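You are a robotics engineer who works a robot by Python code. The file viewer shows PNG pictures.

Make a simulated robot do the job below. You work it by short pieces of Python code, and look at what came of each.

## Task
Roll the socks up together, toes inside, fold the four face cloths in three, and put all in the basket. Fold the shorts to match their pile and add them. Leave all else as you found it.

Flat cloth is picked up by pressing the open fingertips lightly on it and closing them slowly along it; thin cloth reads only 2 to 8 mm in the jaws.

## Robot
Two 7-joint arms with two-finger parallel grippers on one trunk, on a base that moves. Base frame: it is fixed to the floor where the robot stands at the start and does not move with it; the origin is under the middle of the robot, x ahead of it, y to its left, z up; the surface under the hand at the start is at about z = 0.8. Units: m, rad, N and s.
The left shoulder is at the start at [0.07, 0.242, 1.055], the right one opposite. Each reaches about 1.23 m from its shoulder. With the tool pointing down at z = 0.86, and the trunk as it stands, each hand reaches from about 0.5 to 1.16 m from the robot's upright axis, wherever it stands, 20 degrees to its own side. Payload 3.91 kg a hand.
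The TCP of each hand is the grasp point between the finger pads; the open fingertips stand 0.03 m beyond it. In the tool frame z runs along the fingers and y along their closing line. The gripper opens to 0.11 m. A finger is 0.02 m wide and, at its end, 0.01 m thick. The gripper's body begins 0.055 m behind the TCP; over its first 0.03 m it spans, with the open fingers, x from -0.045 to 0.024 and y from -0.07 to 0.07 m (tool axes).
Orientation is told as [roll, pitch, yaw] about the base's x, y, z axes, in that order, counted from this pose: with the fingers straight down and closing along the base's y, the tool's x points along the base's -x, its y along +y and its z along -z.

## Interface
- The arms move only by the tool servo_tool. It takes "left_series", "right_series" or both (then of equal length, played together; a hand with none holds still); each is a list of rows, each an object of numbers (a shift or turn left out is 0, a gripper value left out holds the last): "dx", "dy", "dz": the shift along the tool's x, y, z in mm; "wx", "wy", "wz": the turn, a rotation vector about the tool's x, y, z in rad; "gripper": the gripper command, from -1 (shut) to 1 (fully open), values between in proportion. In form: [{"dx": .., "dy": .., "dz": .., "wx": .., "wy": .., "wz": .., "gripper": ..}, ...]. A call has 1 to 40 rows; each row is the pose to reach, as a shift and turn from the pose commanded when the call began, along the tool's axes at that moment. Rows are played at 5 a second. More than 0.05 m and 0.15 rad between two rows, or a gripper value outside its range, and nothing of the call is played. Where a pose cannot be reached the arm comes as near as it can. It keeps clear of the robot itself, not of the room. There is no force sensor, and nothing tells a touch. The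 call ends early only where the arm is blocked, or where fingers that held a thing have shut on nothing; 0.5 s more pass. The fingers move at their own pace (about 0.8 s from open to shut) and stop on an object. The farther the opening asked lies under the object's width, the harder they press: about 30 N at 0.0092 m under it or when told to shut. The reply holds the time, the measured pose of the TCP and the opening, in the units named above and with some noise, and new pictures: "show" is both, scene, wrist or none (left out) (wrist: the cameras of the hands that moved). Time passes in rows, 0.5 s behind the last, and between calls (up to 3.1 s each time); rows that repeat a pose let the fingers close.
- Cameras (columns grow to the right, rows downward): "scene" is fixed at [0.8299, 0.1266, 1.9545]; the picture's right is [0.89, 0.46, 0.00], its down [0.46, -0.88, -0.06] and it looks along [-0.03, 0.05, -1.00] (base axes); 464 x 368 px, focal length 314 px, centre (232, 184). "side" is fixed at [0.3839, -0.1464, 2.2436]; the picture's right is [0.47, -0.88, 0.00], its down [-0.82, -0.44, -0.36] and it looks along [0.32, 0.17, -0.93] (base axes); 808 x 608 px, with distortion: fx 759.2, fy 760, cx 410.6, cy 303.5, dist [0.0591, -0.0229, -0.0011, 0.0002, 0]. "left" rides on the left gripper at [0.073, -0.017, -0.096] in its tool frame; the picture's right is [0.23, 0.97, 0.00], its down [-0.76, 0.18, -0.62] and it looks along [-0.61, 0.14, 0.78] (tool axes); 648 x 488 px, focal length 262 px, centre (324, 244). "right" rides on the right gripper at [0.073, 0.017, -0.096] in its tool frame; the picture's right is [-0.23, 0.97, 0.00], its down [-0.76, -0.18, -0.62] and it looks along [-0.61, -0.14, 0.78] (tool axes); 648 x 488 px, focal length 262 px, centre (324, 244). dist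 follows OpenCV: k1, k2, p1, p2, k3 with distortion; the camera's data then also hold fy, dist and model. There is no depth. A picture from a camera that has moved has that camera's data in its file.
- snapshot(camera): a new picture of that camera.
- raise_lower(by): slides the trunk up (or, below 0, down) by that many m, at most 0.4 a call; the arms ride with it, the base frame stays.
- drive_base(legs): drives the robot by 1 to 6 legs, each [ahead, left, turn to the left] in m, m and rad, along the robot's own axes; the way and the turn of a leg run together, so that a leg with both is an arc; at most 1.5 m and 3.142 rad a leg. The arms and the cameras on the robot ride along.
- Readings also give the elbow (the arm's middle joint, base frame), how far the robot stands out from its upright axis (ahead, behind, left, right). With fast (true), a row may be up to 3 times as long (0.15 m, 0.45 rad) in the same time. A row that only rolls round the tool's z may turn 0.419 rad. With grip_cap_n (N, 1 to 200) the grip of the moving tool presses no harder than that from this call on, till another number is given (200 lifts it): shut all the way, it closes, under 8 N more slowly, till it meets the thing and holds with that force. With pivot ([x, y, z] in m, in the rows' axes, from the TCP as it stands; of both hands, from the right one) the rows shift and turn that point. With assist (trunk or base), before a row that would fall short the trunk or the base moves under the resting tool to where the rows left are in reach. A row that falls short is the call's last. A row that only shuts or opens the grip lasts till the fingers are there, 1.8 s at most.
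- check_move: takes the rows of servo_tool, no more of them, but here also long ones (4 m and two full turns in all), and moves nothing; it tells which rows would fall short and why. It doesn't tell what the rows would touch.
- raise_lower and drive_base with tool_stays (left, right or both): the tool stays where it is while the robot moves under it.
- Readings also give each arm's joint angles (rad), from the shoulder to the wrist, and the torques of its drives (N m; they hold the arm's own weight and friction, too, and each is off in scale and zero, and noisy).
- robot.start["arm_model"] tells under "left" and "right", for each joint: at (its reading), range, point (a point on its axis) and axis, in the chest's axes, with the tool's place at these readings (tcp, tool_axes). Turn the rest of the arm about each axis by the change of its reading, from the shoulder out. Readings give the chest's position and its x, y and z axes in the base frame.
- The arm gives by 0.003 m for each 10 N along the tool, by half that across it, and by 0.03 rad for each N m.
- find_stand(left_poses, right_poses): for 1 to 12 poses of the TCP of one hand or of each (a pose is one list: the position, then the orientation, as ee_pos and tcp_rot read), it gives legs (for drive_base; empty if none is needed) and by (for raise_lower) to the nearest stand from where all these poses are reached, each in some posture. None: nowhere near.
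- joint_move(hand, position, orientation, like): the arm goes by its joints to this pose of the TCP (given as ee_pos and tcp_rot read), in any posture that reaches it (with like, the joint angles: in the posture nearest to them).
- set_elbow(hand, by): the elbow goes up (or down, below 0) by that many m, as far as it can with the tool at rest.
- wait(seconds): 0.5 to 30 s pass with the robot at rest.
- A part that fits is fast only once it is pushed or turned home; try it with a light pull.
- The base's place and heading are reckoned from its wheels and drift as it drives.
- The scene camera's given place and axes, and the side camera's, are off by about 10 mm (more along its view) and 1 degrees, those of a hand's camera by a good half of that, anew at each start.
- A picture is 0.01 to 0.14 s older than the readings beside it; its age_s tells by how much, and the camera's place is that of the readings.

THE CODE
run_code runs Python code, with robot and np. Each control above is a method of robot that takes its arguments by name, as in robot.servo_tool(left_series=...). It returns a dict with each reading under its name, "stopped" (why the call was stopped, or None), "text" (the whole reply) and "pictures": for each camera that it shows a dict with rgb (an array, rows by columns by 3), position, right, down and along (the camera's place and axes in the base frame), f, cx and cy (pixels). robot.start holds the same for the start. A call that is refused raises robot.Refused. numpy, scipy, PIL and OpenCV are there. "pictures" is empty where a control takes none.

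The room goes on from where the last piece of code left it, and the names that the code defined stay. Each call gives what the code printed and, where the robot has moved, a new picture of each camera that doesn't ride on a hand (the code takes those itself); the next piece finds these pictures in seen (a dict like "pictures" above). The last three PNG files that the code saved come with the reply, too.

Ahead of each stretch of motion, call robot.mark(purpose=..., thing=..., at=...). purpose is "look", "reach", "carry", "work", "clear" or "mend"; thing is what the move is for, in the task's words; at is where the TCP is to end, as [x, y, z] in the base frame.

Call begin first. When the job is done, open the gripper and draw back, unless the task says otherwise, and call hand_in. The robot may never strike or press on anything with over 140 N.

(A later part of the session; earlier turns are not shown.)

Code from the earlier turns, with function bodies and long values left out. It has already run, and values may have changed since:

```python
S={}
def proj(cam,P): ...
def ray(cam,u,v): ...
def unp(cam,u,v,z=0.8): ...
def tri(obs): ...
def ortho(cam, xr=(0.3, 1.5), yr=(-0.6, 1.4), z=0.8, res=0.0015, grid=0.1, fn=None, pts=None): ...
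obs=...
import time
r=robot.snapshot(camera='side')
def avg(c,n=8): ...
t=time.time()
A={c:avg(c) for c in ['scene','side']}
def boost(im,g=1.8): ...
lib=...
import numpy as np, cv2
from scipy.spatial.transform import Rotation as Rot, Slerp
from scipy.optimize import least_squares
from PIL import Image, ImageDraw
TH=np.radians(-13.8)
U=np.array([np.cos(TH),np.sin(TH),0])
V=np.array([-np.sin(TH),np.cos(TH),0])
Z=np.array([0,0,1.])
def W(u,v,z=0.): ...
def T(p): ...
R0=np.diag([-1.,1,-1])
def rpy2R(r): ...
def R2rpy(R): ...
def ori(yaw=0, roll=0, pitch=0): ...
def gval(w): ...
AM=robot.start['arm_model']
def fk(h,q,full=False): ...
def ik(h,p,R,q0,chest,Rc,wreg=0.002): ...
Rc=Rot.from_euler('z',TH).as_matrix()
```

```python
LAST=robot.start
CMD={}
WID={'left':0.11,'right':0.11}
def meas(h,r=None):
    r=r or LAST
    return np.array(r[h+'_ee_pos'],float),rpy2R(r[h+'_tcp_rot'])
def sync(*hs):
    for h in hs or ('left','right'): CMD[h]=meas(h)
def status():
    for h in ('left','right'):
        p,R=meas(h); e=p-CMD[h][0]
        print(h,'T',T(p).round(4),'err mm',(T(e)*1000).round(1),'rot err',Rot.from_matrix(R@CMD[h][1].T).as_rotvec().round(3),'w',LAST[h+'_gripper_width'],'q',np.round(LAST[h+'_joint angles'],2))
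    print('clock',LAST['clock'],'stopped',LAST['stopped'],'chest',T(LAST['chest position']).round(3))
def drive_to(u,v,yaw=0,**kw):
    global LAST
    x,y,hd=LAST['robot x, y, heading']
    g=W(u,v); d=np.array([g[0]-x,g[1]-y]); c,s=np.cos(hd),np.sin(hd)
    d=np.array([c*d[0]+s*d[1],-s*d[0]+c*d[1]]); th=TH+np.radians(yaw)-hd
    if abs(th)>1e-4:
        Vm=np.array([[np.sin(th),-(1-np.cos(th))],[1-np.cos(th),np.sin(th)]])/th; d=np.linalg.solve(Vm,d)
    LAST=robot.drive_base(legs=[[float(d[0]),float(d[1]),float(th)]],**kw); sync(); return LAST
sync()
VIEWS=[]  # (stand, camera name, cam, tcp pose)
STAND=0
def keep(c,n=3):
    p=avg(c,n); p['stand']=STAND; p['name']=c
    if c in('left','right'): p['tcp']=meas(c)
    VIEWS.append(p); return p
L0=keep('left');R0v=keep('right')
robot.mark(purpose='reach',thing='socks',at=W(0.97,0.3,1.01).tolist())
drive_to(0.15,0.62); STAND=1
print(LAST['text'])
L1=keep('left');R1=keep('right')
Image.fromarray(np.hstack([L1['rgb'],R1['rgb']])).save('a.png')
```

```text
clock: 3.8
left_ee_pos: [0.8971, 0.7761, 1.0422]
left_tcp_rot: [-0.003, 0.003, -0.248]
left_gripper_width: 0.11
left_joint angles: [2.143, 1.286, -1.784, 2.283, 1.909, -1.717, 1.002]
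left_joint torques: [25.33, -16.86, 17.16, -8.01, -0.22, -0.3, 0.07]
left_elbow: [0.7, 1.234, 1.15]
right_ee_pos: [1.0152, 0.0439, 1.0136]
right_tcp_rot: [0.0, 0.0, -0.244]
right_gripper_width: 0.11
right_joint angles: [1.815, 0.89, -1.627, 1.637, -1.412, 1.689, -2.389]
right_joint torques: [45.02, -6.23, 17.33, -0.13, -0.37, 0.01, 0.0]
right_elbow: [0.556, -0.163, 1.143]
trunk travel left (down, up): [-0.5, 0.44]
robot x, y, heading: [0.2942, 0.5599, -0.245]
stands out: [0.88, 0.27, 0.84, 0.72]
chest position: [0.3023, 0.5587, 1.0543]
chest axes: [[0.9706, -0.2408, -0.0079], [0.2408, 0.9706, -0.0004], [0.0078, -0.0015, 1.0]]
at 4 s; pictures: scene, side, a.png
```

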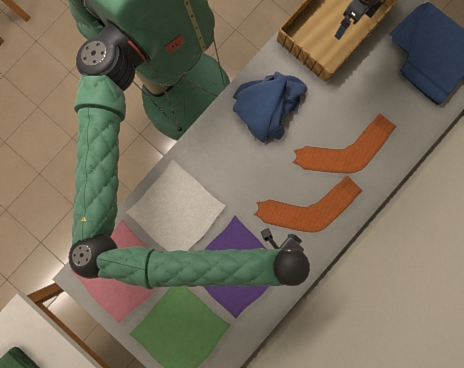

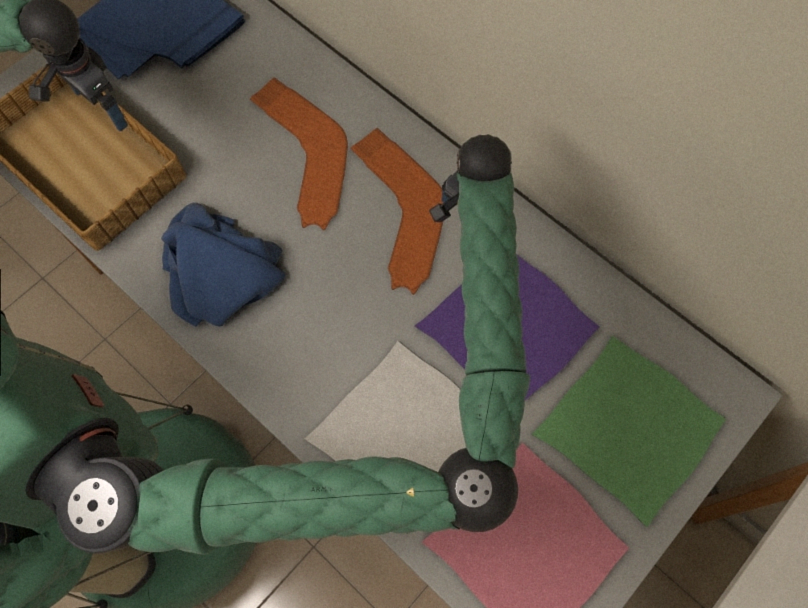

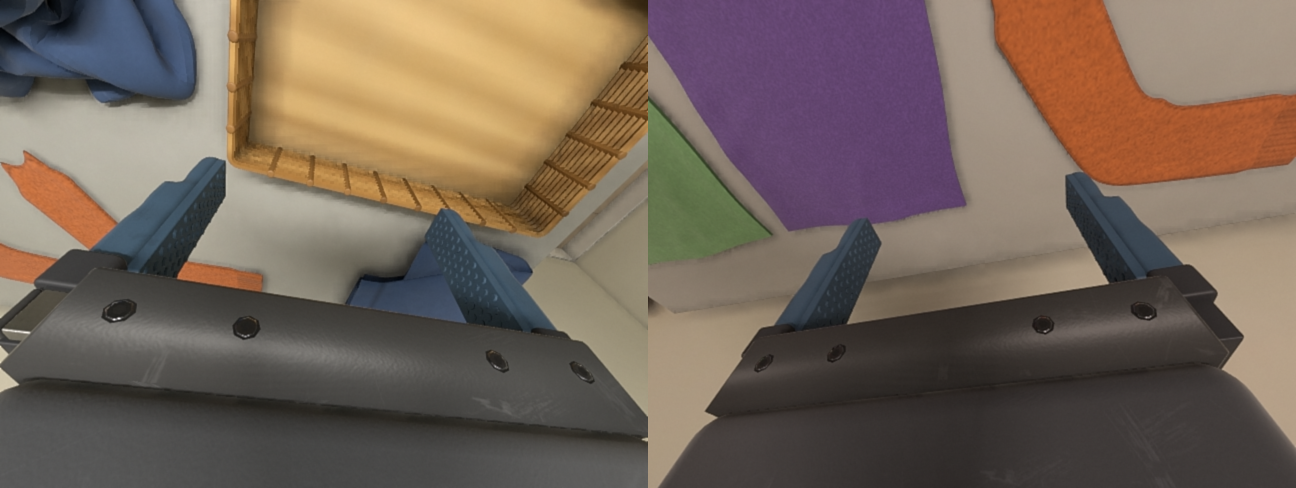

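```python
def orthoT(cam,ur=(0.4,1.25),vr=(-0.4,1.45),z=0.8,res=0.0015,grid=0.1,fn=None,pts=None,gain=1.0):
    xs=np.arange(ur[1],ur[0],-res); ys=np.arange(vr[1],vr[0],-res)
    X,Y=np.meshgrid(xs,ys,indexing='ij')
    P=X[...,None]*U+Y[...,None]*V+z*Z
    uv=proj(cam,P).astype(np.float32)
    dep=(P-cam['position'])@cam['along']; uv[dep<0.02]=-10
    out=cv2.remap(cam['rgb'],uv[...,0],uv[...,1],cv2.INTER_CUBIC)
    out=np.clip(out.astype(float)*gain,0,255).astype(np.uint8)
    im=Image.fromarray(out); d=ImageDraw.Draw(im,'RGBA')
    if grid:
        for x in np.arange(np.ceil(ur[0]/grid-1e-6)*grid,ur[1],grid):
            r=(ur[1]-x)/res; d.line([(0,r),(im.width,r)],fill=(255,255,0,60)); d.text((2,r),f'{x:.2f}',fill=(255,255,0,255))
        for y in np.arange(np.ceil(vr[0]/grid-1e-6)*grid,vr[1],grid):
            c=(vr[1]-y)/res; d.line([(c,0),(c,im.height)],fill=(255,255,0,60)); d.text((c+2,2),f'{y:.2f}',fill=(255,255,0,255))
    if pts is not None:
        for p in pts:
            r=(ur[1]-p[0])/res;c=(vr[1]-p[1])/res; d.ellipse([c-3,r-3,c+3,r+3],outline=(255,0,0,255))
    if fn: im.save(fn)
    return im
def rows_of(h,traj):
    p0,Rr=CMD[h]; out=[]
    for p,R,w in traj:
        d=Rr.T@(p-p0)*1000; a=Rot.from_matrix(Rr.T@R).as_rotvec()
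        row=dict(dx=float(d[0]),dy=float(d[1]),dz=float(d[2]),wx=float(a[0]),wy=float(a[1]),wz=float(a[2]))
        if w is not None: row['gripper']=gval(w)
        out.append(row)
    return out
def smooth_path(keys,n,ease=True):
    # keys: list of (p,R,w) incl. start; rounded corners; n rows, equal progress (with easing)
    P=np.array([k[0] for k in keys]); Rs=Rot.from_matrix([k[1] for k in keys]); Ws=np.array([k[2] for k in keys],float)
    seg=[max(np.linalg.norm(P[i+1]-P[i])/0.05,(Rs[i+1]*Rs[i].inv()).magnitude()/0.15,1e-3) for i in range(len(keys)-1)]
    s=np.r_[0,np.cumsum(seg)]; sl=Slerp(s,Rs)
    t=np.arange(1,n+1)/n
    if ease: t=0.6*t+0.4*(0.5-0.5*np.cos(np.pi*t))
    t=np.clip(t*s[-1],0,s[-1])
    return [(np.array([np.interp(x,s,P[:,j]) for j in range(3)]),sl(x).as_matrix(),float(np.interp(x,s,Ws))) for x in t]
def need(keys,speed=0.75):
    tot=sum(max(np.linalg.norm(keys[i+1][0]-keys[i][0])/0.05,Rot.from_matrix(keys[i+1][1]@keys[i][1].T).magnitude()/0.15) for i in range(len(keys)-1))
    return max(1,int(np.ceil(tot/speed)))
def cur(h): return (CMD[h][0],CMD[h][1],WID[h])
def plan(left=None,right=None,speed=0.75,n=None,start=None,ease=True):
    ks={}
    for h,k in (('left',left),('right',right)):
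        if k is None: continue
        ks[h]=[start[h][-1] if start and h in start else cur(h)]
        for x in k: ks[h].append((np.array(x[0],float),ks[h][-1][1] if x[1] is None else x[1],ks[h][-1][2] if len(x)<3 or x[2] is None else x[2]))
    n=n or max(need(k,speed) for k in ks.values())
    out={h:smooth_path(k,n,ease) for h,k in ks.items()}
    if start: out={h:start[h]+out[h] for h in out}
    return out
def check(tr):
    n=len(next(iter(tr.values()))); idx=np.unique(np.linspace(0,n-1,min(n,40)).round().astype(int))
    r=robot.check_move(**{h+'_series':rows_of(h,[t[i] for i in idx]) for h,t in tr.items()}); print(r['text']); return r
def play(tr,free=False,**kw):
    global LAST
    n=len(next(iter(tr.values())))
    for i in range(0,n,40):
        part={h:t[i:i+40] for h,t in tr.items()}
        LAST=robot.servo_tool(**{h+'_series':rows_of(h,t) for h,t in part.items()},**kw)
        if LAST['stopped']:
            print('STOPPED',LAST['text']); sync(*tr.keys())
            for h,t in part.items():
                if t[-1][2] is not None: WID[h]=t[-1][2]
            return False
        for h,t in part.items():
            CMD[h]=(t[-1][0].copy(),t[-1][1].copy())
            if t[-1][2] is not None: WID[h]=t[-1][2]
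    if free: status(); sync(*tr.keys())
    return True
def both(fn='a.png',n=2):
    global CL,CR
    CL=keep('left',n);CR=keep('right',n); Image.fromarray(np.hstack([CL['rgb'],CR['rgb']])).save(fn)
orthoT(A['side'],(0.75,1.15),(0.28,1.0),res=0.0006,grid=0.05,fn='b.png')
tr=plan(left=[(W(1.035,0.635,0.91),ori(-5),0.04)],right=[(W(0.87,0.385,0.91),ori(-61),0.04)])
check(tr)
robot.mark(purpose='reach',thing='socks',at=W(0.87,0.385,0.83).tolist())
play(tr,free=True); print(LAST['text'])
both()
```

```text
every row is in reach
left T [1.036 0.635 0.911] err mm [0.7 0.1 1.4] rot err [-0.002  0.003 -0.002] w 0.04 q [ 1.8   0.4  -1.81  1.44  1.79 -1.44  0.91]
right T [0.87  0.384 0.911] err mm [-0.2 -0.7  0.9] rot err [0.002 0.003 0.006] w 0.04 q [ 1.75  0.9  -1.7   1.96 -1.46  1.54 -1.03]
clock 7.7 stopped None chest [0.163 0.612 1.055]
clock: 7.7
left_ee_pos: [1.1573, 0.3697, 0.9114]
left_tcp_rot: [-0.003, 0.002, -0.33]
left_gripper_width: 0.04
left_joint angles: [1.796, 0.403, -1.81, 1.435, 1.792, -1.445, 0.906]
left_joint torques: [55.82, -1.71, 19.95, -6.21, -0.22, -0.23, 0.09]
left_elbow: [0.949, 0.832, 1.162]
right_ee_pos: [0.9364, 0.1657, 0.9109]
right_tcp_rot: [-0.002, 0.003, -1.3]
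right_gripper_width: 0.04
right_joint angles: [1.754, 0.899, -1.695, 1.965, -1.464, 1.541, -1.026]
right_joint torques: [41.76, -3.35, 17.83, 1.14, -0.18, -0.01, -0.21]
right_elbow: [0.556, -0.168, 1.118]
left joints allow a turn about the tool's z of: [3.84, -2.094]
right joints allow a turn about the tool's z of: [4.014, -1.92]
trunk travel left (down, up): [-0.5, 0.44]
robot x, y, heading: [0.2939, 0.5595, -0.245]
stands out: [0.94, 0.27, 0.51, 0.73]
chest position: [0.3044, 0.5555, 1.0553]
chest axes: [[0.9705, -0.241, -0.0107], [0.241, 0.9705, 0.0017], [0.01, -0.0042, 0.9999]]
at 8 s; pictures: scene, side, b.png, a.png
```

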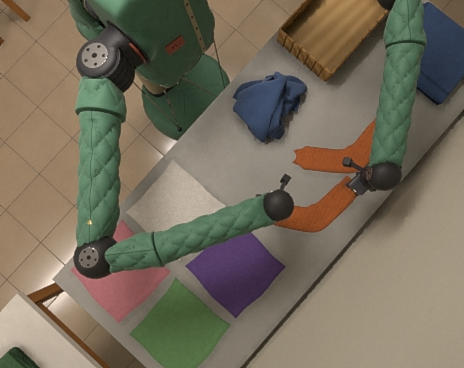

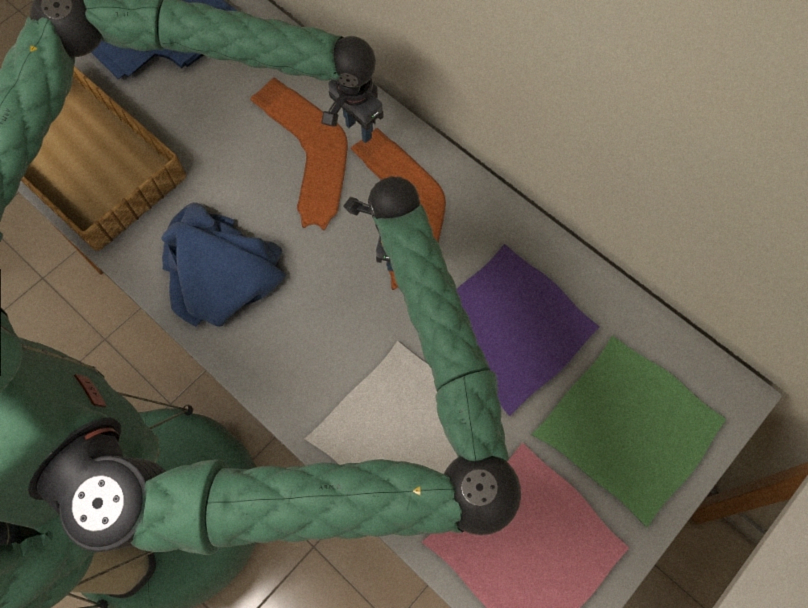

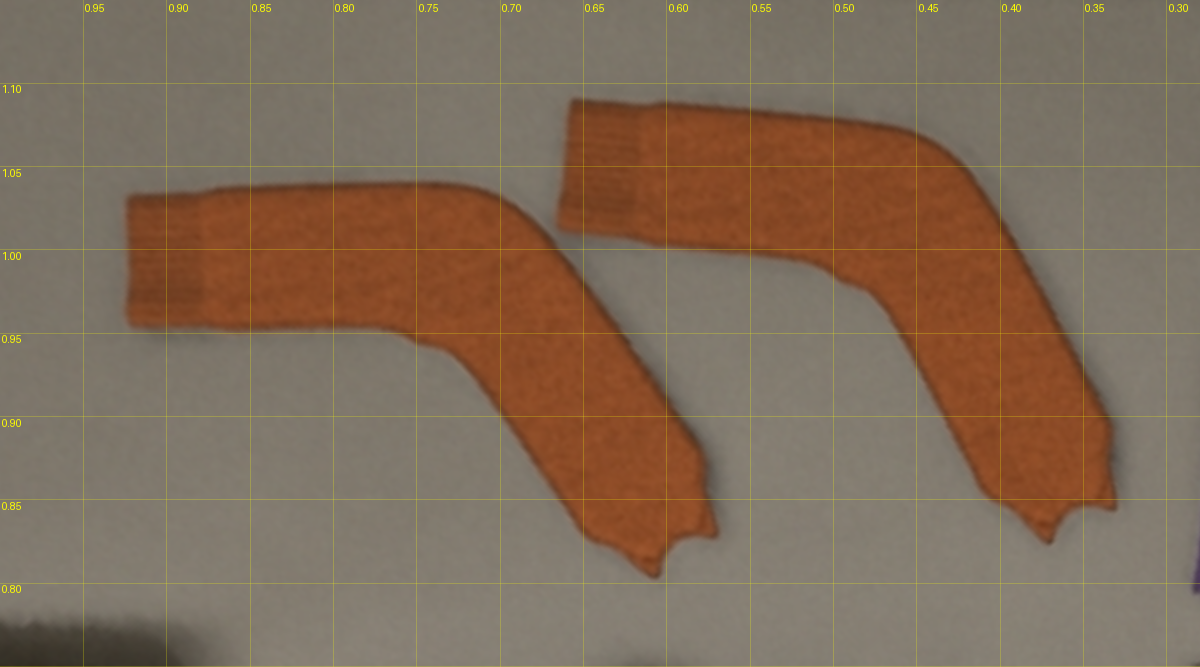

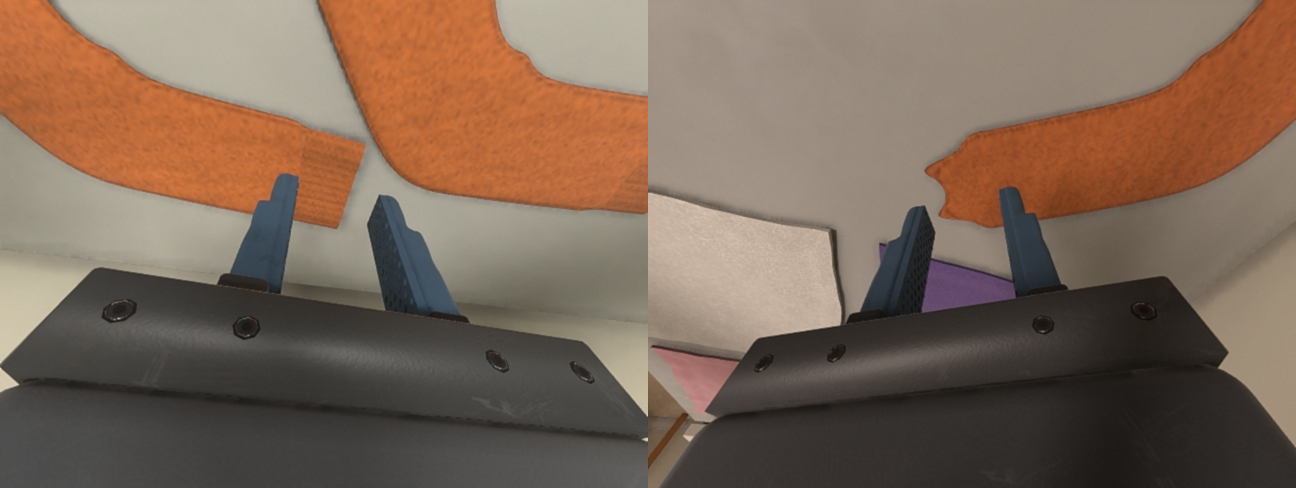

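```python
from scipy import ndimage as ndi
def masks(rgb):
    hsv=cv2.cvtColor(cv2.GaussianBlur(rgb,(0,0),0.6),cv2.COLOR_RGB2HSV).astype(int);H,Sa,Va=hsv[...,0],hsv[...,1],hsv[...,2]
    m={'orange':(H>3)&(H<14)&(Sa>130)&(Va>70),'purple':(H>122)&(H<150)&(Sa>70),'green':(H>40)&(H<62)&(Sa>85)&(Va>70),'pink':((H>168)|(H<3))&(Sa>70)&(Va>90)}
    return {k:ndi.binary_opening(v,iterations=1) for k,v in m.items()}
def sdf(m): return np.where(m,-(ndi.distance_transform_edt(m)-0.5),ndi.distance_transform_edt(~m)-0.5)
def adj(cam,x,tcp=None,odo=None):
    c=dict(cam); Rm=np.stack([cam['right'],cam['down'],cam['along']],1); pos=np.array(cam['position'],float)
    Rn=Rm@Rot.from_rotvec(x[3:]).as_matrix(); pos=pos+Rm@x[:3]
    if odo is not None:
        Rz=Rot.from_euler('z',odo[2]).as_matrix(); c0=np.array([0.8,0.3,0]); pos=Rz@(pos-c0)+c0+[odo[0],odo[1],0]; Rn=Rz@Rn
    c['position']=pos;c['right'],c['down'],c['along']=Rn.T; return c
def unpN(cam,uv,z):
    x=(uv[:,0]-cam['cx'])/cam['f']; y=(uv[:,1]-cam['cy'])/cam.get('fy',cam['f'])
    if 'dist' in cam:
        xy=cv2.undistortPoints(np.stack([x,y],1)[:,None,:].astype(float),np.eye(3),np.array(cam['dist']))[:,0];x,y=xy.T
    d=x[:,None]*cam['right']+y[:,None]*cam['down']+cam['along']
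    return cam['position']+d*((z-cam['position'][2])/d[:,2])[:,None]
from matplotlib import pyplot as plt
```

```text
Traceback (most recent call last):
  File "code8", line 20, in <module>
    from matplotlib import pyplot as plt
ModuleNotFoundError: No module named 'matplotlib'
at 8 s; pictures: none, as the robot has not moved
```

```python
def crop(cam,x0,y0,x1,y1,s=5,pts=None,gain=1):
    im=Image.fromarray(np.clip(cam['rgb'][y0:y1,x0:x1].astype(float)*gain,0,255).astype(np.uint8)).resize(((x1-x0)*s,(y1-y0)*s),Image.BICUBIC); d=ImageDraw.Draw(im)
    if pts is not None:
        for u,v in pts:
            a,b=(u+0.5-x0)*s,(v+0.5-y0)*s; d.ellipse([a-3,b-3,a+3,b+3],outline=(255,255,0))
    return im
ims=[]
for cam in (CL,CR):
    p,R=cam['tcp']; pts=[p+R@np.array([x,y,0.03]) for x in(-0.01,0.01) for y in(-0.03,-0.02,0.02,0.03)]
    uv=proj(cam,np.array(pts)); print(uv)
    ims.append(crop(cam,220,150,440,260,5,uv))
Image.fromarray(np.vstack([np.array(i) for i in ims])).save('a.png')
```

```text
[[267.834 213.293]
 [285.632 216.738]
 [353.523 229.878]
 [369.716 233.013]
 [271.642 180.779]
 [290.991 184.873]
 [364.491 200.424]
 [381.949 204.118]]
[[278.729 232.885]
 [294.804 229.763]
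 [362.16  216.677]
 [379.807 213.248]
 [266.626 204.226]
 [283.948 200.553]
 [356.824 185.097]
 [375.996 181.031]]
at 8 s; pictures: a.png
```

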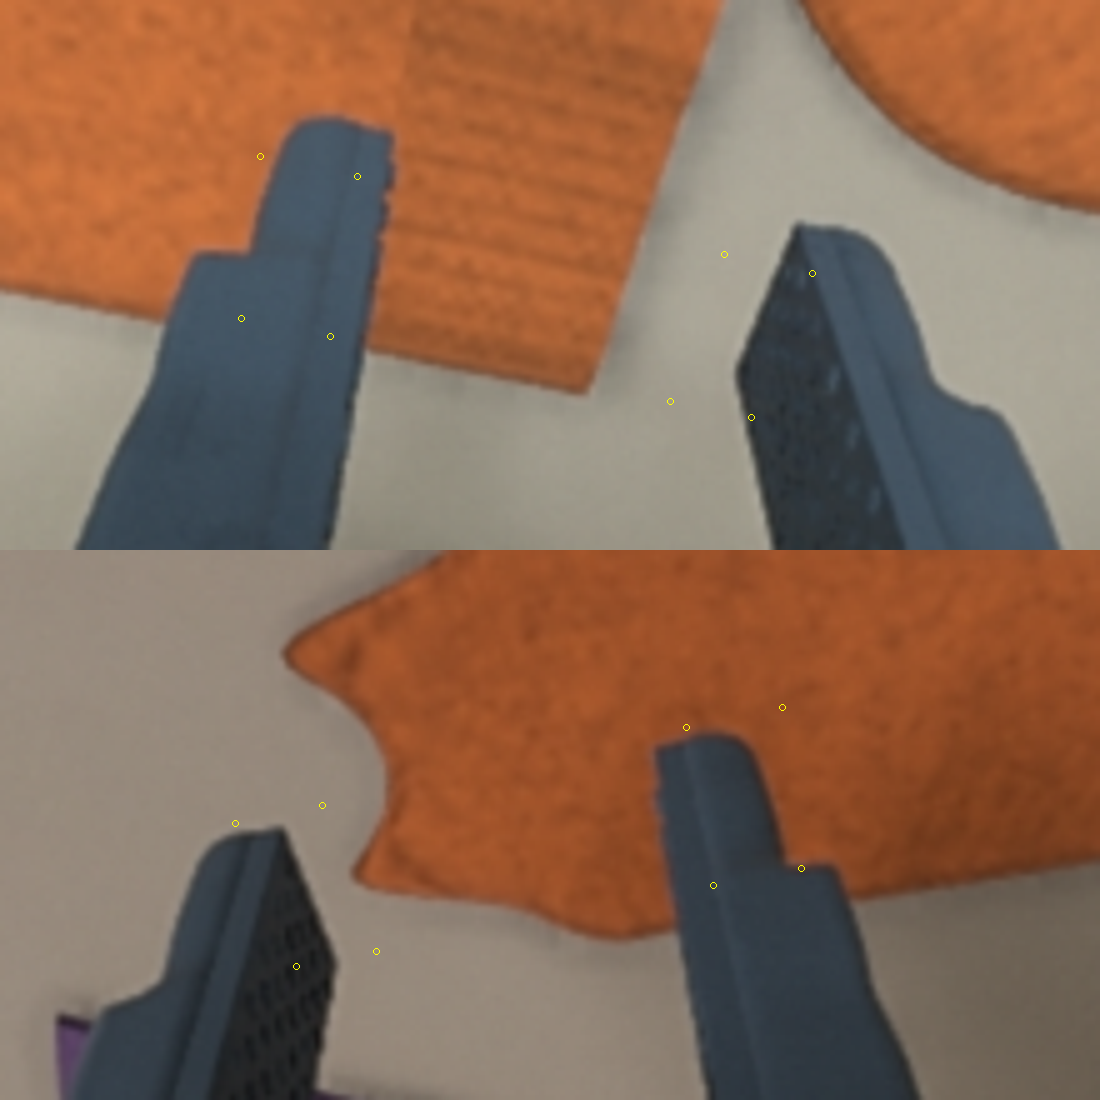

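```python
ims=[]
for cam in (L1,R1):
    ims.append(np.hstack([np.array(crop(cam,170,140,270,260,5,gain=1.3)),np.array(crop(cam,390,140,490,260,5,gain=1.3))]))
Image.fromarray(np.vstack(ims)).save('a.png')
SIDE1=seen['side']
```

```text
at 8 s; pictures: a.png
```

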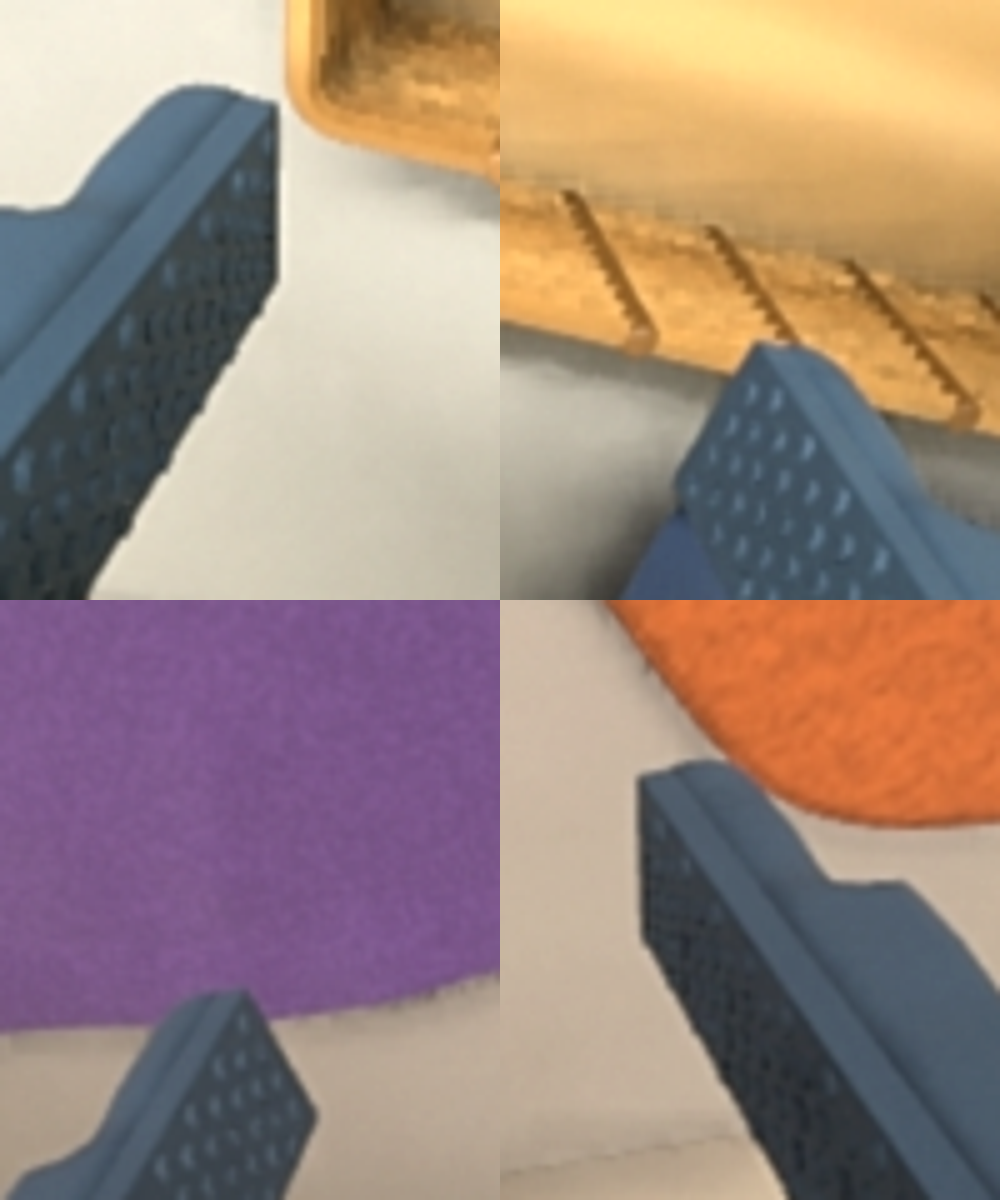

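```python
def c2(x0,y0,a,b,s=5): return (x0+a/s-0.5,y0+b/s-0.5)
FING={'left':[((1,-0.02),(298.1,175.9)),((1,0.02),(379.3,194.1)),((-1,0.02),(366.5,224.1)),
   ((1,-0.055),c2(170,140,278,103)),((-1,-0.055),c2(170,140,279,280)),((1,0.055),c2(390,140,257,343)),((-1,0.055),c2(390,140,175,482))],
 'right':[((1,-0.02),(276.3,204.9)),((-1,-0.02),(287.1,232.5)),((1,0.02),(350.5,188.7)),
   ((1,-0.055),c2(170,140,245,389)),((-1,-0.055),c2(170,140,318,517)),((1,0.055),c2(390,140,138,177)),((-1,0.055),c2(390,140,142,335))]}
def gripmask(cam):
    hsv=cv2.cvtColor(cv2.GaussianBlur(cam['rgb'],(0,0),1),cv2.COLOR_RGB2HSV).astype(int)
    m=((hsv[...,0]>90)&(hsv[...,0]<118)&(hsv[...,1]>40))|((hsv[...,2]<95)&(hsv[...,1]<70))
    m=ndi.binary_opening(m,iterations=2); m[300:]=True
    return ndi.binary_dilation(m,iterations=6)
ref=A['side']; mref=masks(ref['rgb'])
REFP={}
for k,m in mref.items():
    lab,n=ndi.label(m); sz=ndi.sum(m,lab,range(1,n+1)); mm=np.isin(lab,[i+1 for i in range(n) if sz[i]>2500])
    if k=='orange':
        mm[:250,:200]=False
    mm=ndi.binary_fill_holes(mm)
    big=cv2.resize(cv2.GaussianBlur(mm.astype(np.float32),(0,0),0.7),None,fx=4,fy=4,interpolation=cv2.INTER_LINEAR)>0.5
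    cs,_=cv2.findContours(big.astype(np.uint8),cv2.RETR_EXTERNAL,cv2.CHAIN_APPROX_NONE)
    pts=np.vstack([c[::12,0] for c in cs]).astype(float); pts=(pts+0.5)/4-0.5
    ok=(pts[:,1]<603)
    if k=='green': ok&=((pts[:,0]<610)|(pts[:,1]>500))&(pts[:,1]>400)&(pts[:,0]<665)|(pts[:,1]<360)&(pts[:,0]<625)
    REFP[k]=pts[ok]
views=[A['scene']]+VIEWS
A['scene']['name']='scene';A['scene']['stand']=0
for v in views:
    v['sdf']={k:sdf(m) for k,m in masks(v['rgb']).items() if m.sum()>200}
    v['occ']=gripmask(v) if v['name']!='scene' else np.zeros(v['rgb'].shape[:2],bool)
IDX={'side':0,'scene':6,'left':12,'right':18}
def cams(x,v): return adj(v,x[IDX[v['name']]:IDX[v['name']]+6],odo=x[24:27] if v['stand']==1 else None)
ref['name']='side';ref['stand']=0
sig=np.r_[[.008,.008,.015,.015,.015,.015]*2,[.005]*3,[.009]*3,[.005]*3,[.009]*3,.01,.01,.01,.02,.002,.0007]
x0=np.zeros(30)
def project_all(x):
    rc=cams(x,ref); P={k:unpN(rc,p,0.8+x[27]) for k,p in REFP.items()}
    return {(i,k):(proj(cams(x,v),P[k]),(P[k]-v['position'])@v['along']) for i,v in enumerate(views) for k in v['sdf']}
def select(x,thr):
    sel={}
    for (i,k),(uv,dep) in project_all(x).items():
        v=views[i];Hh,Ww=v['occ'].shape; ok=(dep>0.05)&(uv[:,0]>8)&(uv[:,0]<Ww-8)&(uv[:,1]>8)&(uv[:,1]<Hh-8)
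        ui=np.clip(uv.round().astype(int),0,[Ww-1,Hh-1]); ok&=~v['occ'][ui[:,1],ui[:,0]]; ok&=abs(v['sdf'][k][ui[:,1],ui[:,0]])<thr
        sel[i,k]=ok
    return sel
def resid(x,sel,parts=False):
    out={}
    for (i,k),(uv,dep) in project_all(x).items():
        s=sel[i,k]
        if s.sum(): out[i,k]=ndi.map_coordinates(views[i]['sdf'][k],[uv[s,1],uv[s,0]],order=1,mode='nearest')*0.4
    for h,cam in (('left',CL),('right',CR)):
        p,R=cam['tcp']; c=adj(cam,x[IDX[h]:IDX[h]+6])
        out[h]=np.concatenate([proj(c,p+R@np.array([sx*(0.01+x[29]),y,0.03+x[28]]))-uv for (sx,y),uv in FING[h]])*1.0
    out['prior']=x/sig
    return out if parts else np.concatenate(list(out.values()))
x=x0
for thr in (25,12,6,3):
    sel=select(x,thr); s=least_squares(resid,x,args=(sel,),loss='soft_l1',x_scale=sig,diff_step=None); x=s.x
for k,r in resid(x,sel,True).items(): print(k,len(r),np.sqrt(np.mean(r**2)).round(2),r.mean().round(2))
print(x[:24].reshape(4,6)*1000,x[24:]*1000)
XB=x.copy()
```

```text
(0, 'orange') 250 0.15 0.06
(0, 'purple') 144 0.21 0.19
(0, 'green') 70 0.3 0.23
(0, 'pink') 129 0.18 0.13
(2, 'purple') 80 0.32 -0.0
(2, 'green') 71 0.4 -0.26
(3, 'orange') 71 0.23 0.01
(4, 'orange') 85 0.31 -0.24
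(4, 'purple') 86 0.28 -0.14
(4, 'green') 12 0.7 -0.56
(5, 'orange') 116 0.37 -0.22
(6, 'orange') 73 0.37 -0.24
(6, 'purple') 10 0.39 -0.36
left 14 0.65 -0.03
right 14 0.55 -0.1
prior 30 0.69 0.08
[[-9.938 -1.826  8.7    6.23  11.3    4.564]
 [-0.508 -4.883  1.624 -9.773 -4.228 17.009]
 [-5.482  1.535  9.274 -7.52   1.346 -7.203]
 [ 3.663  0.129 -0.642 10.507  2.345  5.474]] [ 0.851  4.832  1.239  1.903 -0.457 -0.526]
at 8 s; pictures: none, as the robot has not moved
```

```python
ODO=XB[24:27].copy()
def cal(cam,name=None):
    name=name or cam['name']; c=adj(cam,XB[IDX[name]:IDX[name]+6]); c['name']=name
    if name in('side','scene'):
        Rz=Rot.from_euler('z',-ODO[2]).as_matrix(); c0=np.array([0.8,0.3,0])
        c['position']=Rz@(c['position']-c0-[ODO[0],ODO[1],0])+c0
        for k in('right','down','along'): c[k]=Rz@c[k]
    return c
def shot(name,n=3):
    p=avg(name,n); p['name']=name
    if name in('left','right'): p['tcp']=meas(name)
    return cal(p)
orthoT(cal(A['side']),(0.78,1.13),(0.28,0.98),z=0.803,res=0.0005,grid=0.05,fn='a.png',gain=1.2)
a=orthoT(cal(CL),(0.78,1.13),(0.28,0.98),z=0.803,res=0.0005,grid=0.05)
b=orthoT(cal(CR),(0.78,1.13),(0.28,0.98),z=0.803,res=0.0005,grid=0.05)
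Image.fromarray(np.vstack([np.array(a),np.array(b)])).save('b.png')
# rigid map sock A -> sock B
from scipy.spatial import cKDTree
Ps=T(unpN(cal(A['side']),REFP['orange'],0.803))[:,:2]
lab=(Ps[:,1]>0.67)|((Ps[:,1]>0.55)&(Ps[:,0]<0.99))
SA,SB=Ps[~lab],Ps[lab]
def rig(P,x): c,s=np.cos(x[2]),np.sin(x[2]); return (P-SA.mean(0))@np.array([[c,s],[-s,c]])+SA.mean(0)+x[:2]
tr_=cKDTree(SB); s=least_squares(lambda x:tr_.query(rig(SA,x))[0],np.r_[SB.mean(0)-SA.mean(0),0.1],loss='soft_l1',f_scale=0.003); XAB=s.x;print(XAB,np.degrees(XAB[2]),s.fun.mean())
```

```text
[-0.034  0.253  0.122] 7.002476618324258 0.003450990442936254
at 8 s; pictures: a.png, b.png
```

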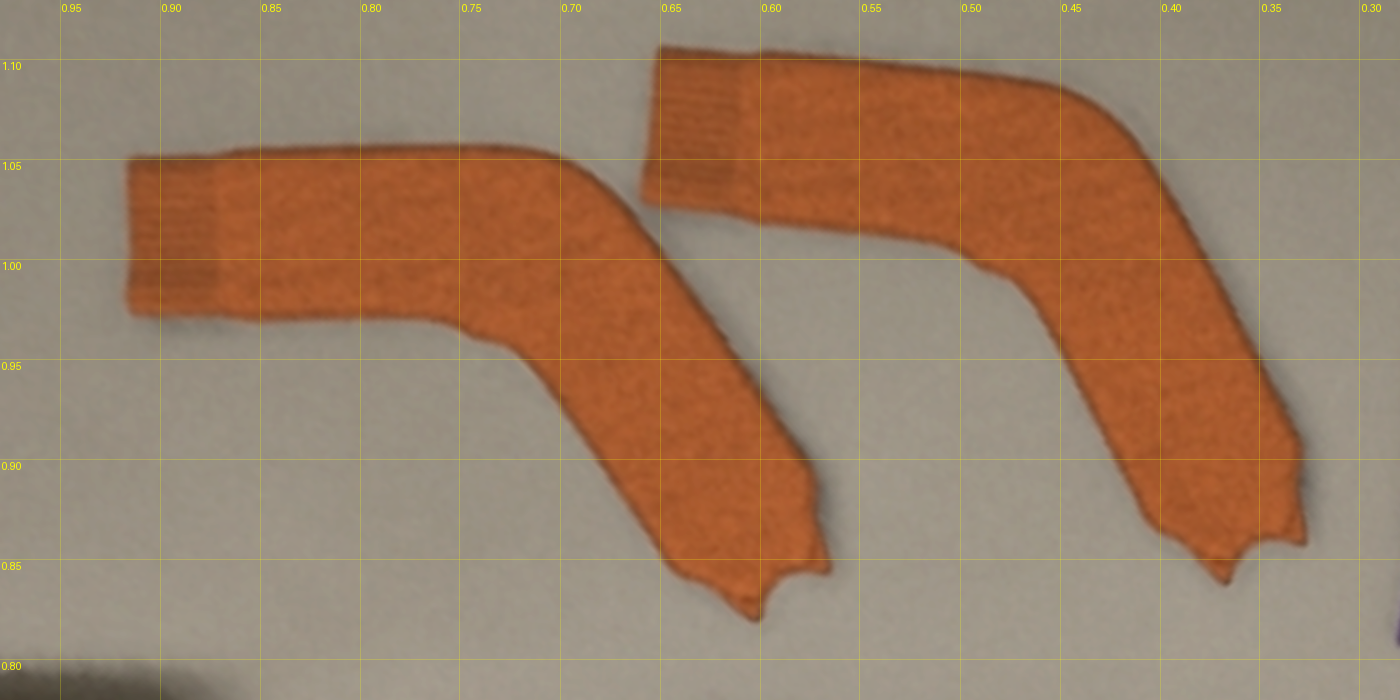

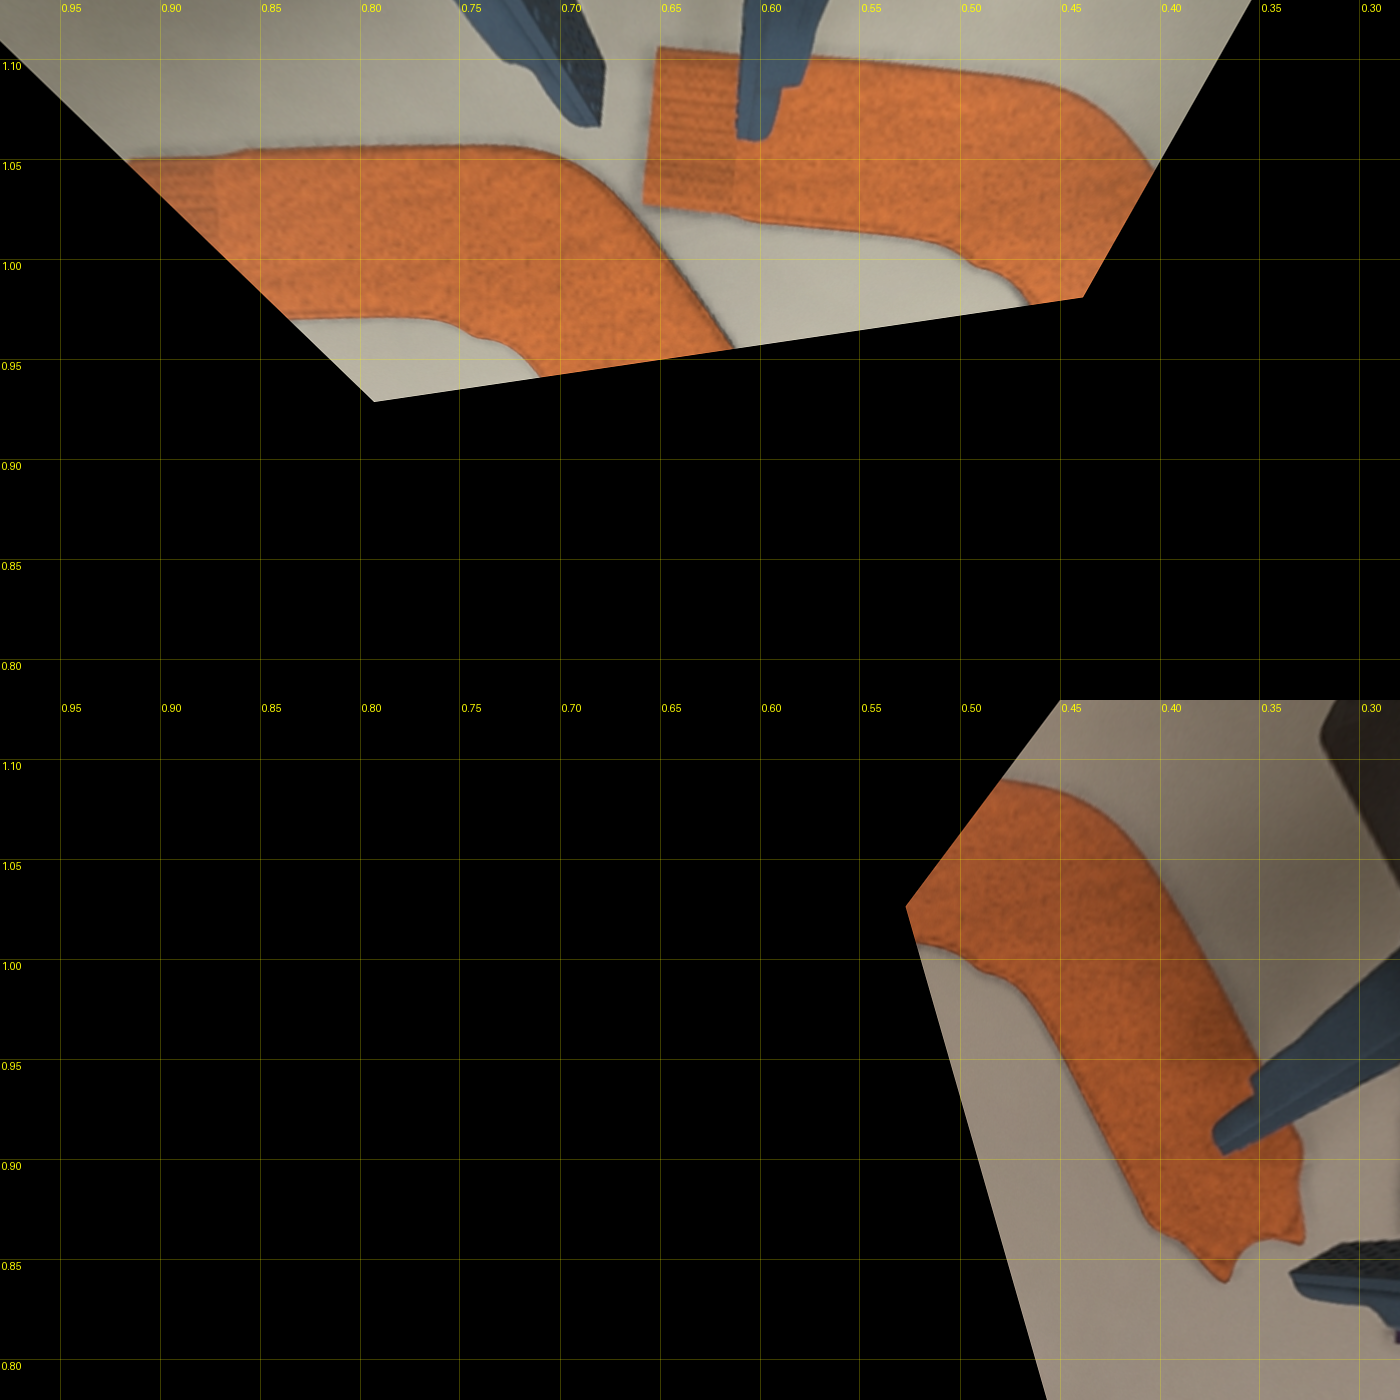

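```python
PC=np.array([1.063,0.605]);PT=np.array([0.904,0.378])
robot.mark(purpose='reach',thing='socks',at=W(*PT,0.831).tolist())
tr=plan(left=[(W(*PC,0.86),ori(-4.5)),(W(*PC,0.838),None)],right=[(W(*PT,0.86),ori(-61.6)),(W(*PT,0.838),None)],n=5)
play(tr); status()
def force(h,base=None):
    q=np.array(LAST[h+'_joint angles']);P,Rt,pts,axs=fk(h,q,True)
    J=np.cross(axs,P-pts); tq=np.array(LAST[h+'_joint torques'])
    if base is None: return tq
    return -np.linalg.lstsq(J[:4],(tq-base)[:4],rcond=None)[0]
TQ={h:force(h) for h in CMD}; print(TQ)
tr=plan(left=[(W(*PC,0.831),None)],right=[(W(*PT,0.831),None)],n=2)
play(tr); status(); print({h:force(h,TQ[h]) for h in CMD},{h:force(h) for h in CMD})
both()
```

```text
left T [1.062 0.605 0.837] err mm [-0.7  0.4 -0.6] rot err [ 0.003 -0.005  0.   ] w 0.04 q [ 1.72  0.32 -1.85  1.33  1.76 -1.38  0.89]
right T [0.904 0.378 0.838] err mm [0.3 0.3 0.1] rot err [-0.004 -0.001 -0.002] w 0.04 q [ 1.67  0.87 -1.74  1.89 -1.55  1.46 -1.06]
clock 9.3 stopped None chest [0.163 0.612 1.054]
{'left': array([59.31, -1.53, 19.82, -6.19, -0.2 , -0.39,  0.04]), 'right': array([42.85, -2.29, 18.44,  2.21, -0.38, -0.31, -0.1 ])}
left T [1.063 0.605 0.833] err mm [0.2 0.2 2.2] rot err [ 0.003 -0.005  0.   ] w 0.04 q [ 1.72  0.32 -1.85  1.32  1.75 -1.37  0.89]
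right T [0.904 0.378 0.833] err mm [-0.3  0.3  1.7] rot err [-0.003 -0.003 -0.002] w 0.04 q [ 1.67  0.87 -1.74  1.88 -1.56  1.46 -1.06]
clock 10.2 stopped None chest [0.163 0.612 1.054]
{'left': array([-1.4  ,  0.559,  4.969]), 'right': array([-1.294, -0.142,  5.121])} {'left': array([55.  , -1.53, 18.32, -6.12, -0.19, -0.28,  0.  ]), 'right': array([40.1 , -2.53, 15.42,  1.82, -0.13,  0.07, -0.08])}
at 10 s; pictures: scene, side, a.png
```

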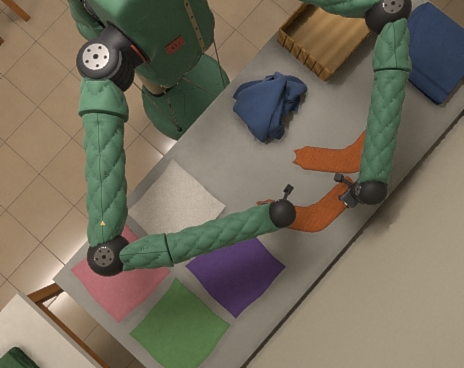

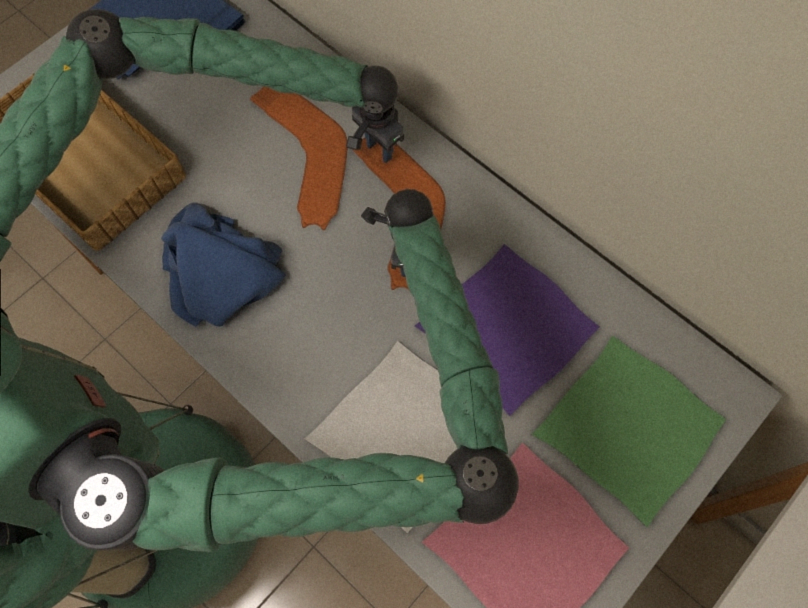

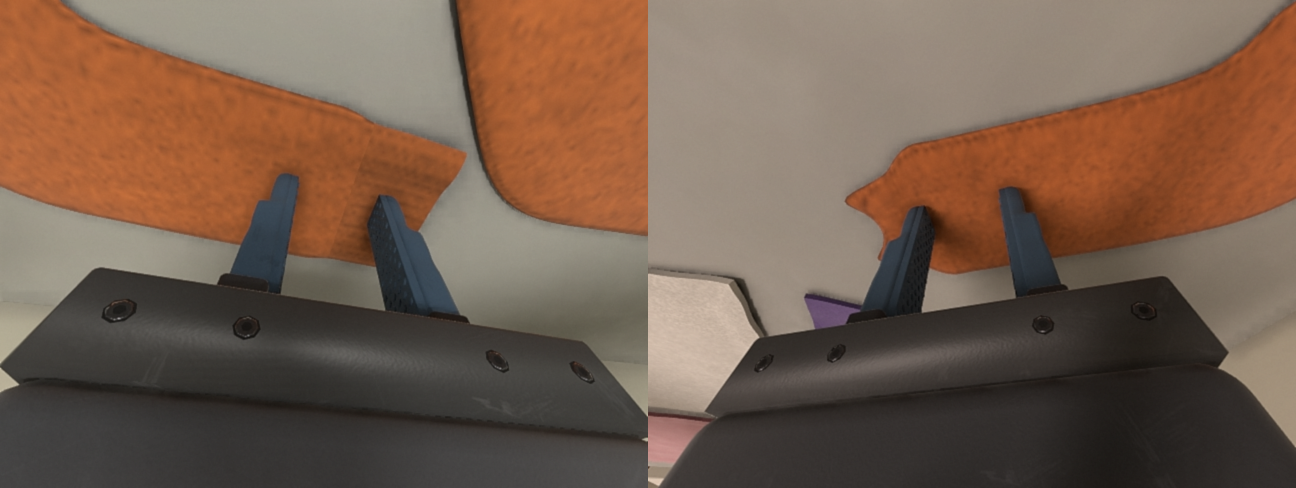

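```python
def pinch_traj(h,sgn,wend=0.008,step=0.006,dz=0.0):
    p,R,w0=cur(h); ws=list(np.arange(w0-step,0.011,-step))+[0.0,0.0,0.0]
    y=R[:,1].copy(); y[2]=0; y/=np.linalg.norm(y)
    return [(p+sgn*y*(w0-max(w,wend))/2+Z*dz*(i+1)/len(ws),R,w) for i,w in enumerate(ws)]
robot.mark(purpose='reach',thing='socks',at=W(*PT,0.831).tolist())
tr={'left':pinch_traj('left',-1),'right':pinch_traj('right',1)}
play(tr); status(); both('a.png')
robot.mark(purpose='carry',thing='socks',at=W(0.88,0.63,0.84).tolist())
tr=plan(left=[(CMD['left'][0]+Z*0.06,None)],right=[(CMD['right'][0]+Z*0.06,None)],n=4)
play(tr); status(); both('b.png')
```

```text
left T [1.062 0.589 0.833] err mm [ 0.3 -0.   2.1] rot err [ 0.004 -0.004  0.001] w 0.0072 q [ 1.71  0.3  -1.85  1.31  1.75 -1.38  0.9 ]
right T [0.918 0.386 0.833] err mm [ 0.1 -0.1  1.7] rot err [-0.004 -0.003 -0.002] w 0.0032 q [ 1.68  0.84 -1.76  1.85 -1.54  1.44 -1.06]
clock 12.0 stopped None chest [0.162 0.612 1.054]
left T [1.061 0.589 0.891] err mm [-1.2  0.1  0. ] rot err [ 0.007 -0.002  0.   ] w 0.0033 q [ 1.77  0.3  -1.82  1.32  1.79 -1.43  0.9 ]
right T [0.918 0.386 0.891] err mm [-0.2  0.4 -0.1] rot err [-0.004 -0.003 -0.002] w 0.0032 q [ 1.74  0.84 -1.72  1.85 -1.49  1.51 -1.07]
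clock 13.7 stopped None chest [0.164 0.612 1.055]
at 14 s; pictures: scene, side, a.png, b.png
```

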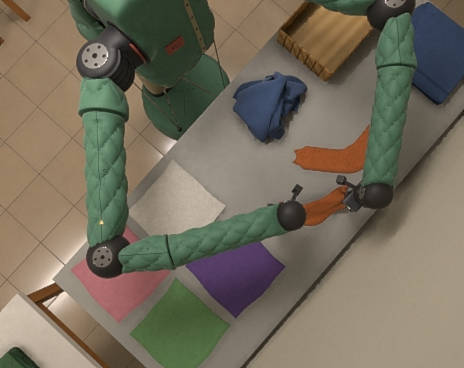

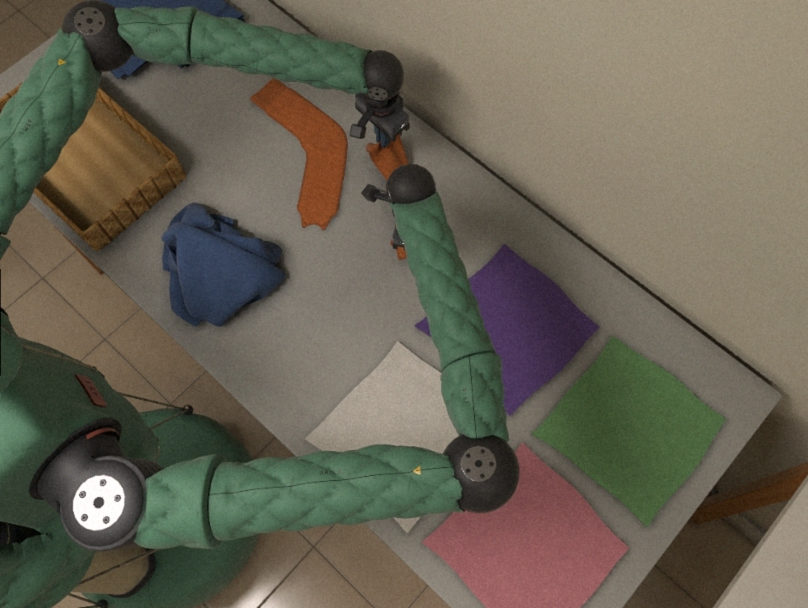

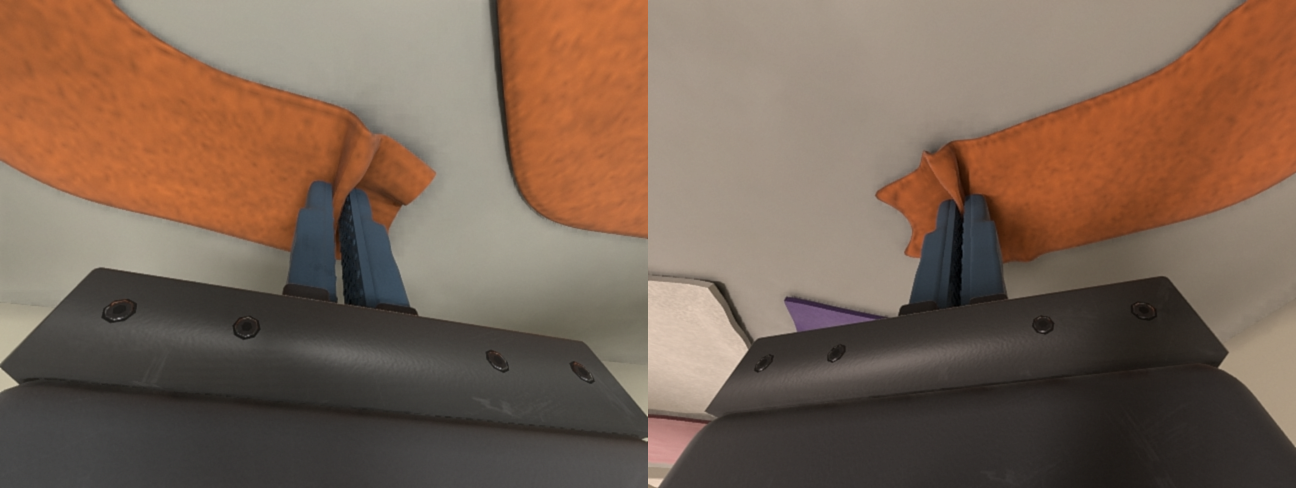

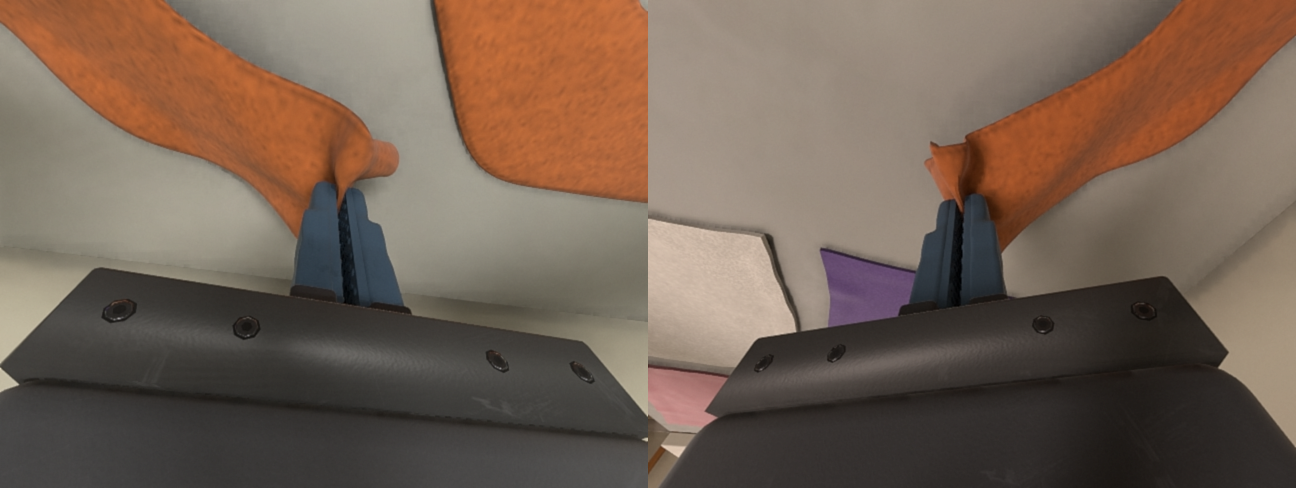

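```python
def AB(p):
    a=np.radians(7.1);c,s=np.cos(a),np.sin(a); d=np.array(p[:2])-[0.957,0.501]
    return np.array([c*d[0]-s*d[1],s*d[0]+c*d[1]])+[0.9208,0.7498]
GL=AB(T(CMD['left'][0]));GR=AB(T(CMD['right'][0])); print(GL,GR)
ch=(GL-GR)/np.linalg.norm(GL-GR); nn=np.array([ch[1],-ch[0]]); print(nn)
RL=ori(-4.5+7.1);RR=ori(-61.6+7.1)
tr=plan(left=[(CMD['left'][0]+Z*0.05+V*0.03,None),(W(*(GL+nn*0.085),0.95),RL)],right=[(CMD['right'][0]+Z*0.05+V*0.03,None),(W(*(GR+nn*0.085),0.95),RR)],speed=0.6)
check(tr); play(tr); status(); both('a.png')
sd=shot('side'); crop(sd,220,40,420,260,5).save('b.png')
```

```text
[1.014 0.85 ] [0.896 0.63 ]
[ 0.882 -0.471]
every row is in reach
left T [1.087 0.81  0.95 ] err mm [-2. -0.  0.] rot err [ 0.001 -0.005  0.005] w 0.0032 q [ 1.84  0.58 -1.84  1.36  1.8  -1.5   0.8 ]
right T [0.972 0.591 0.95 ] err mm [0.6 0.6 0.2] rot err [-0.001 -0.004 -0.003] w 0.0032 q [ 1.76  0.48 -1.65  1.61 -1.42  1.56 -1.06]
clock 18.0 stopped None chest [0.164 0.615 1.054]
at 18 s; pictures: scene, side, a.png, b.png
```

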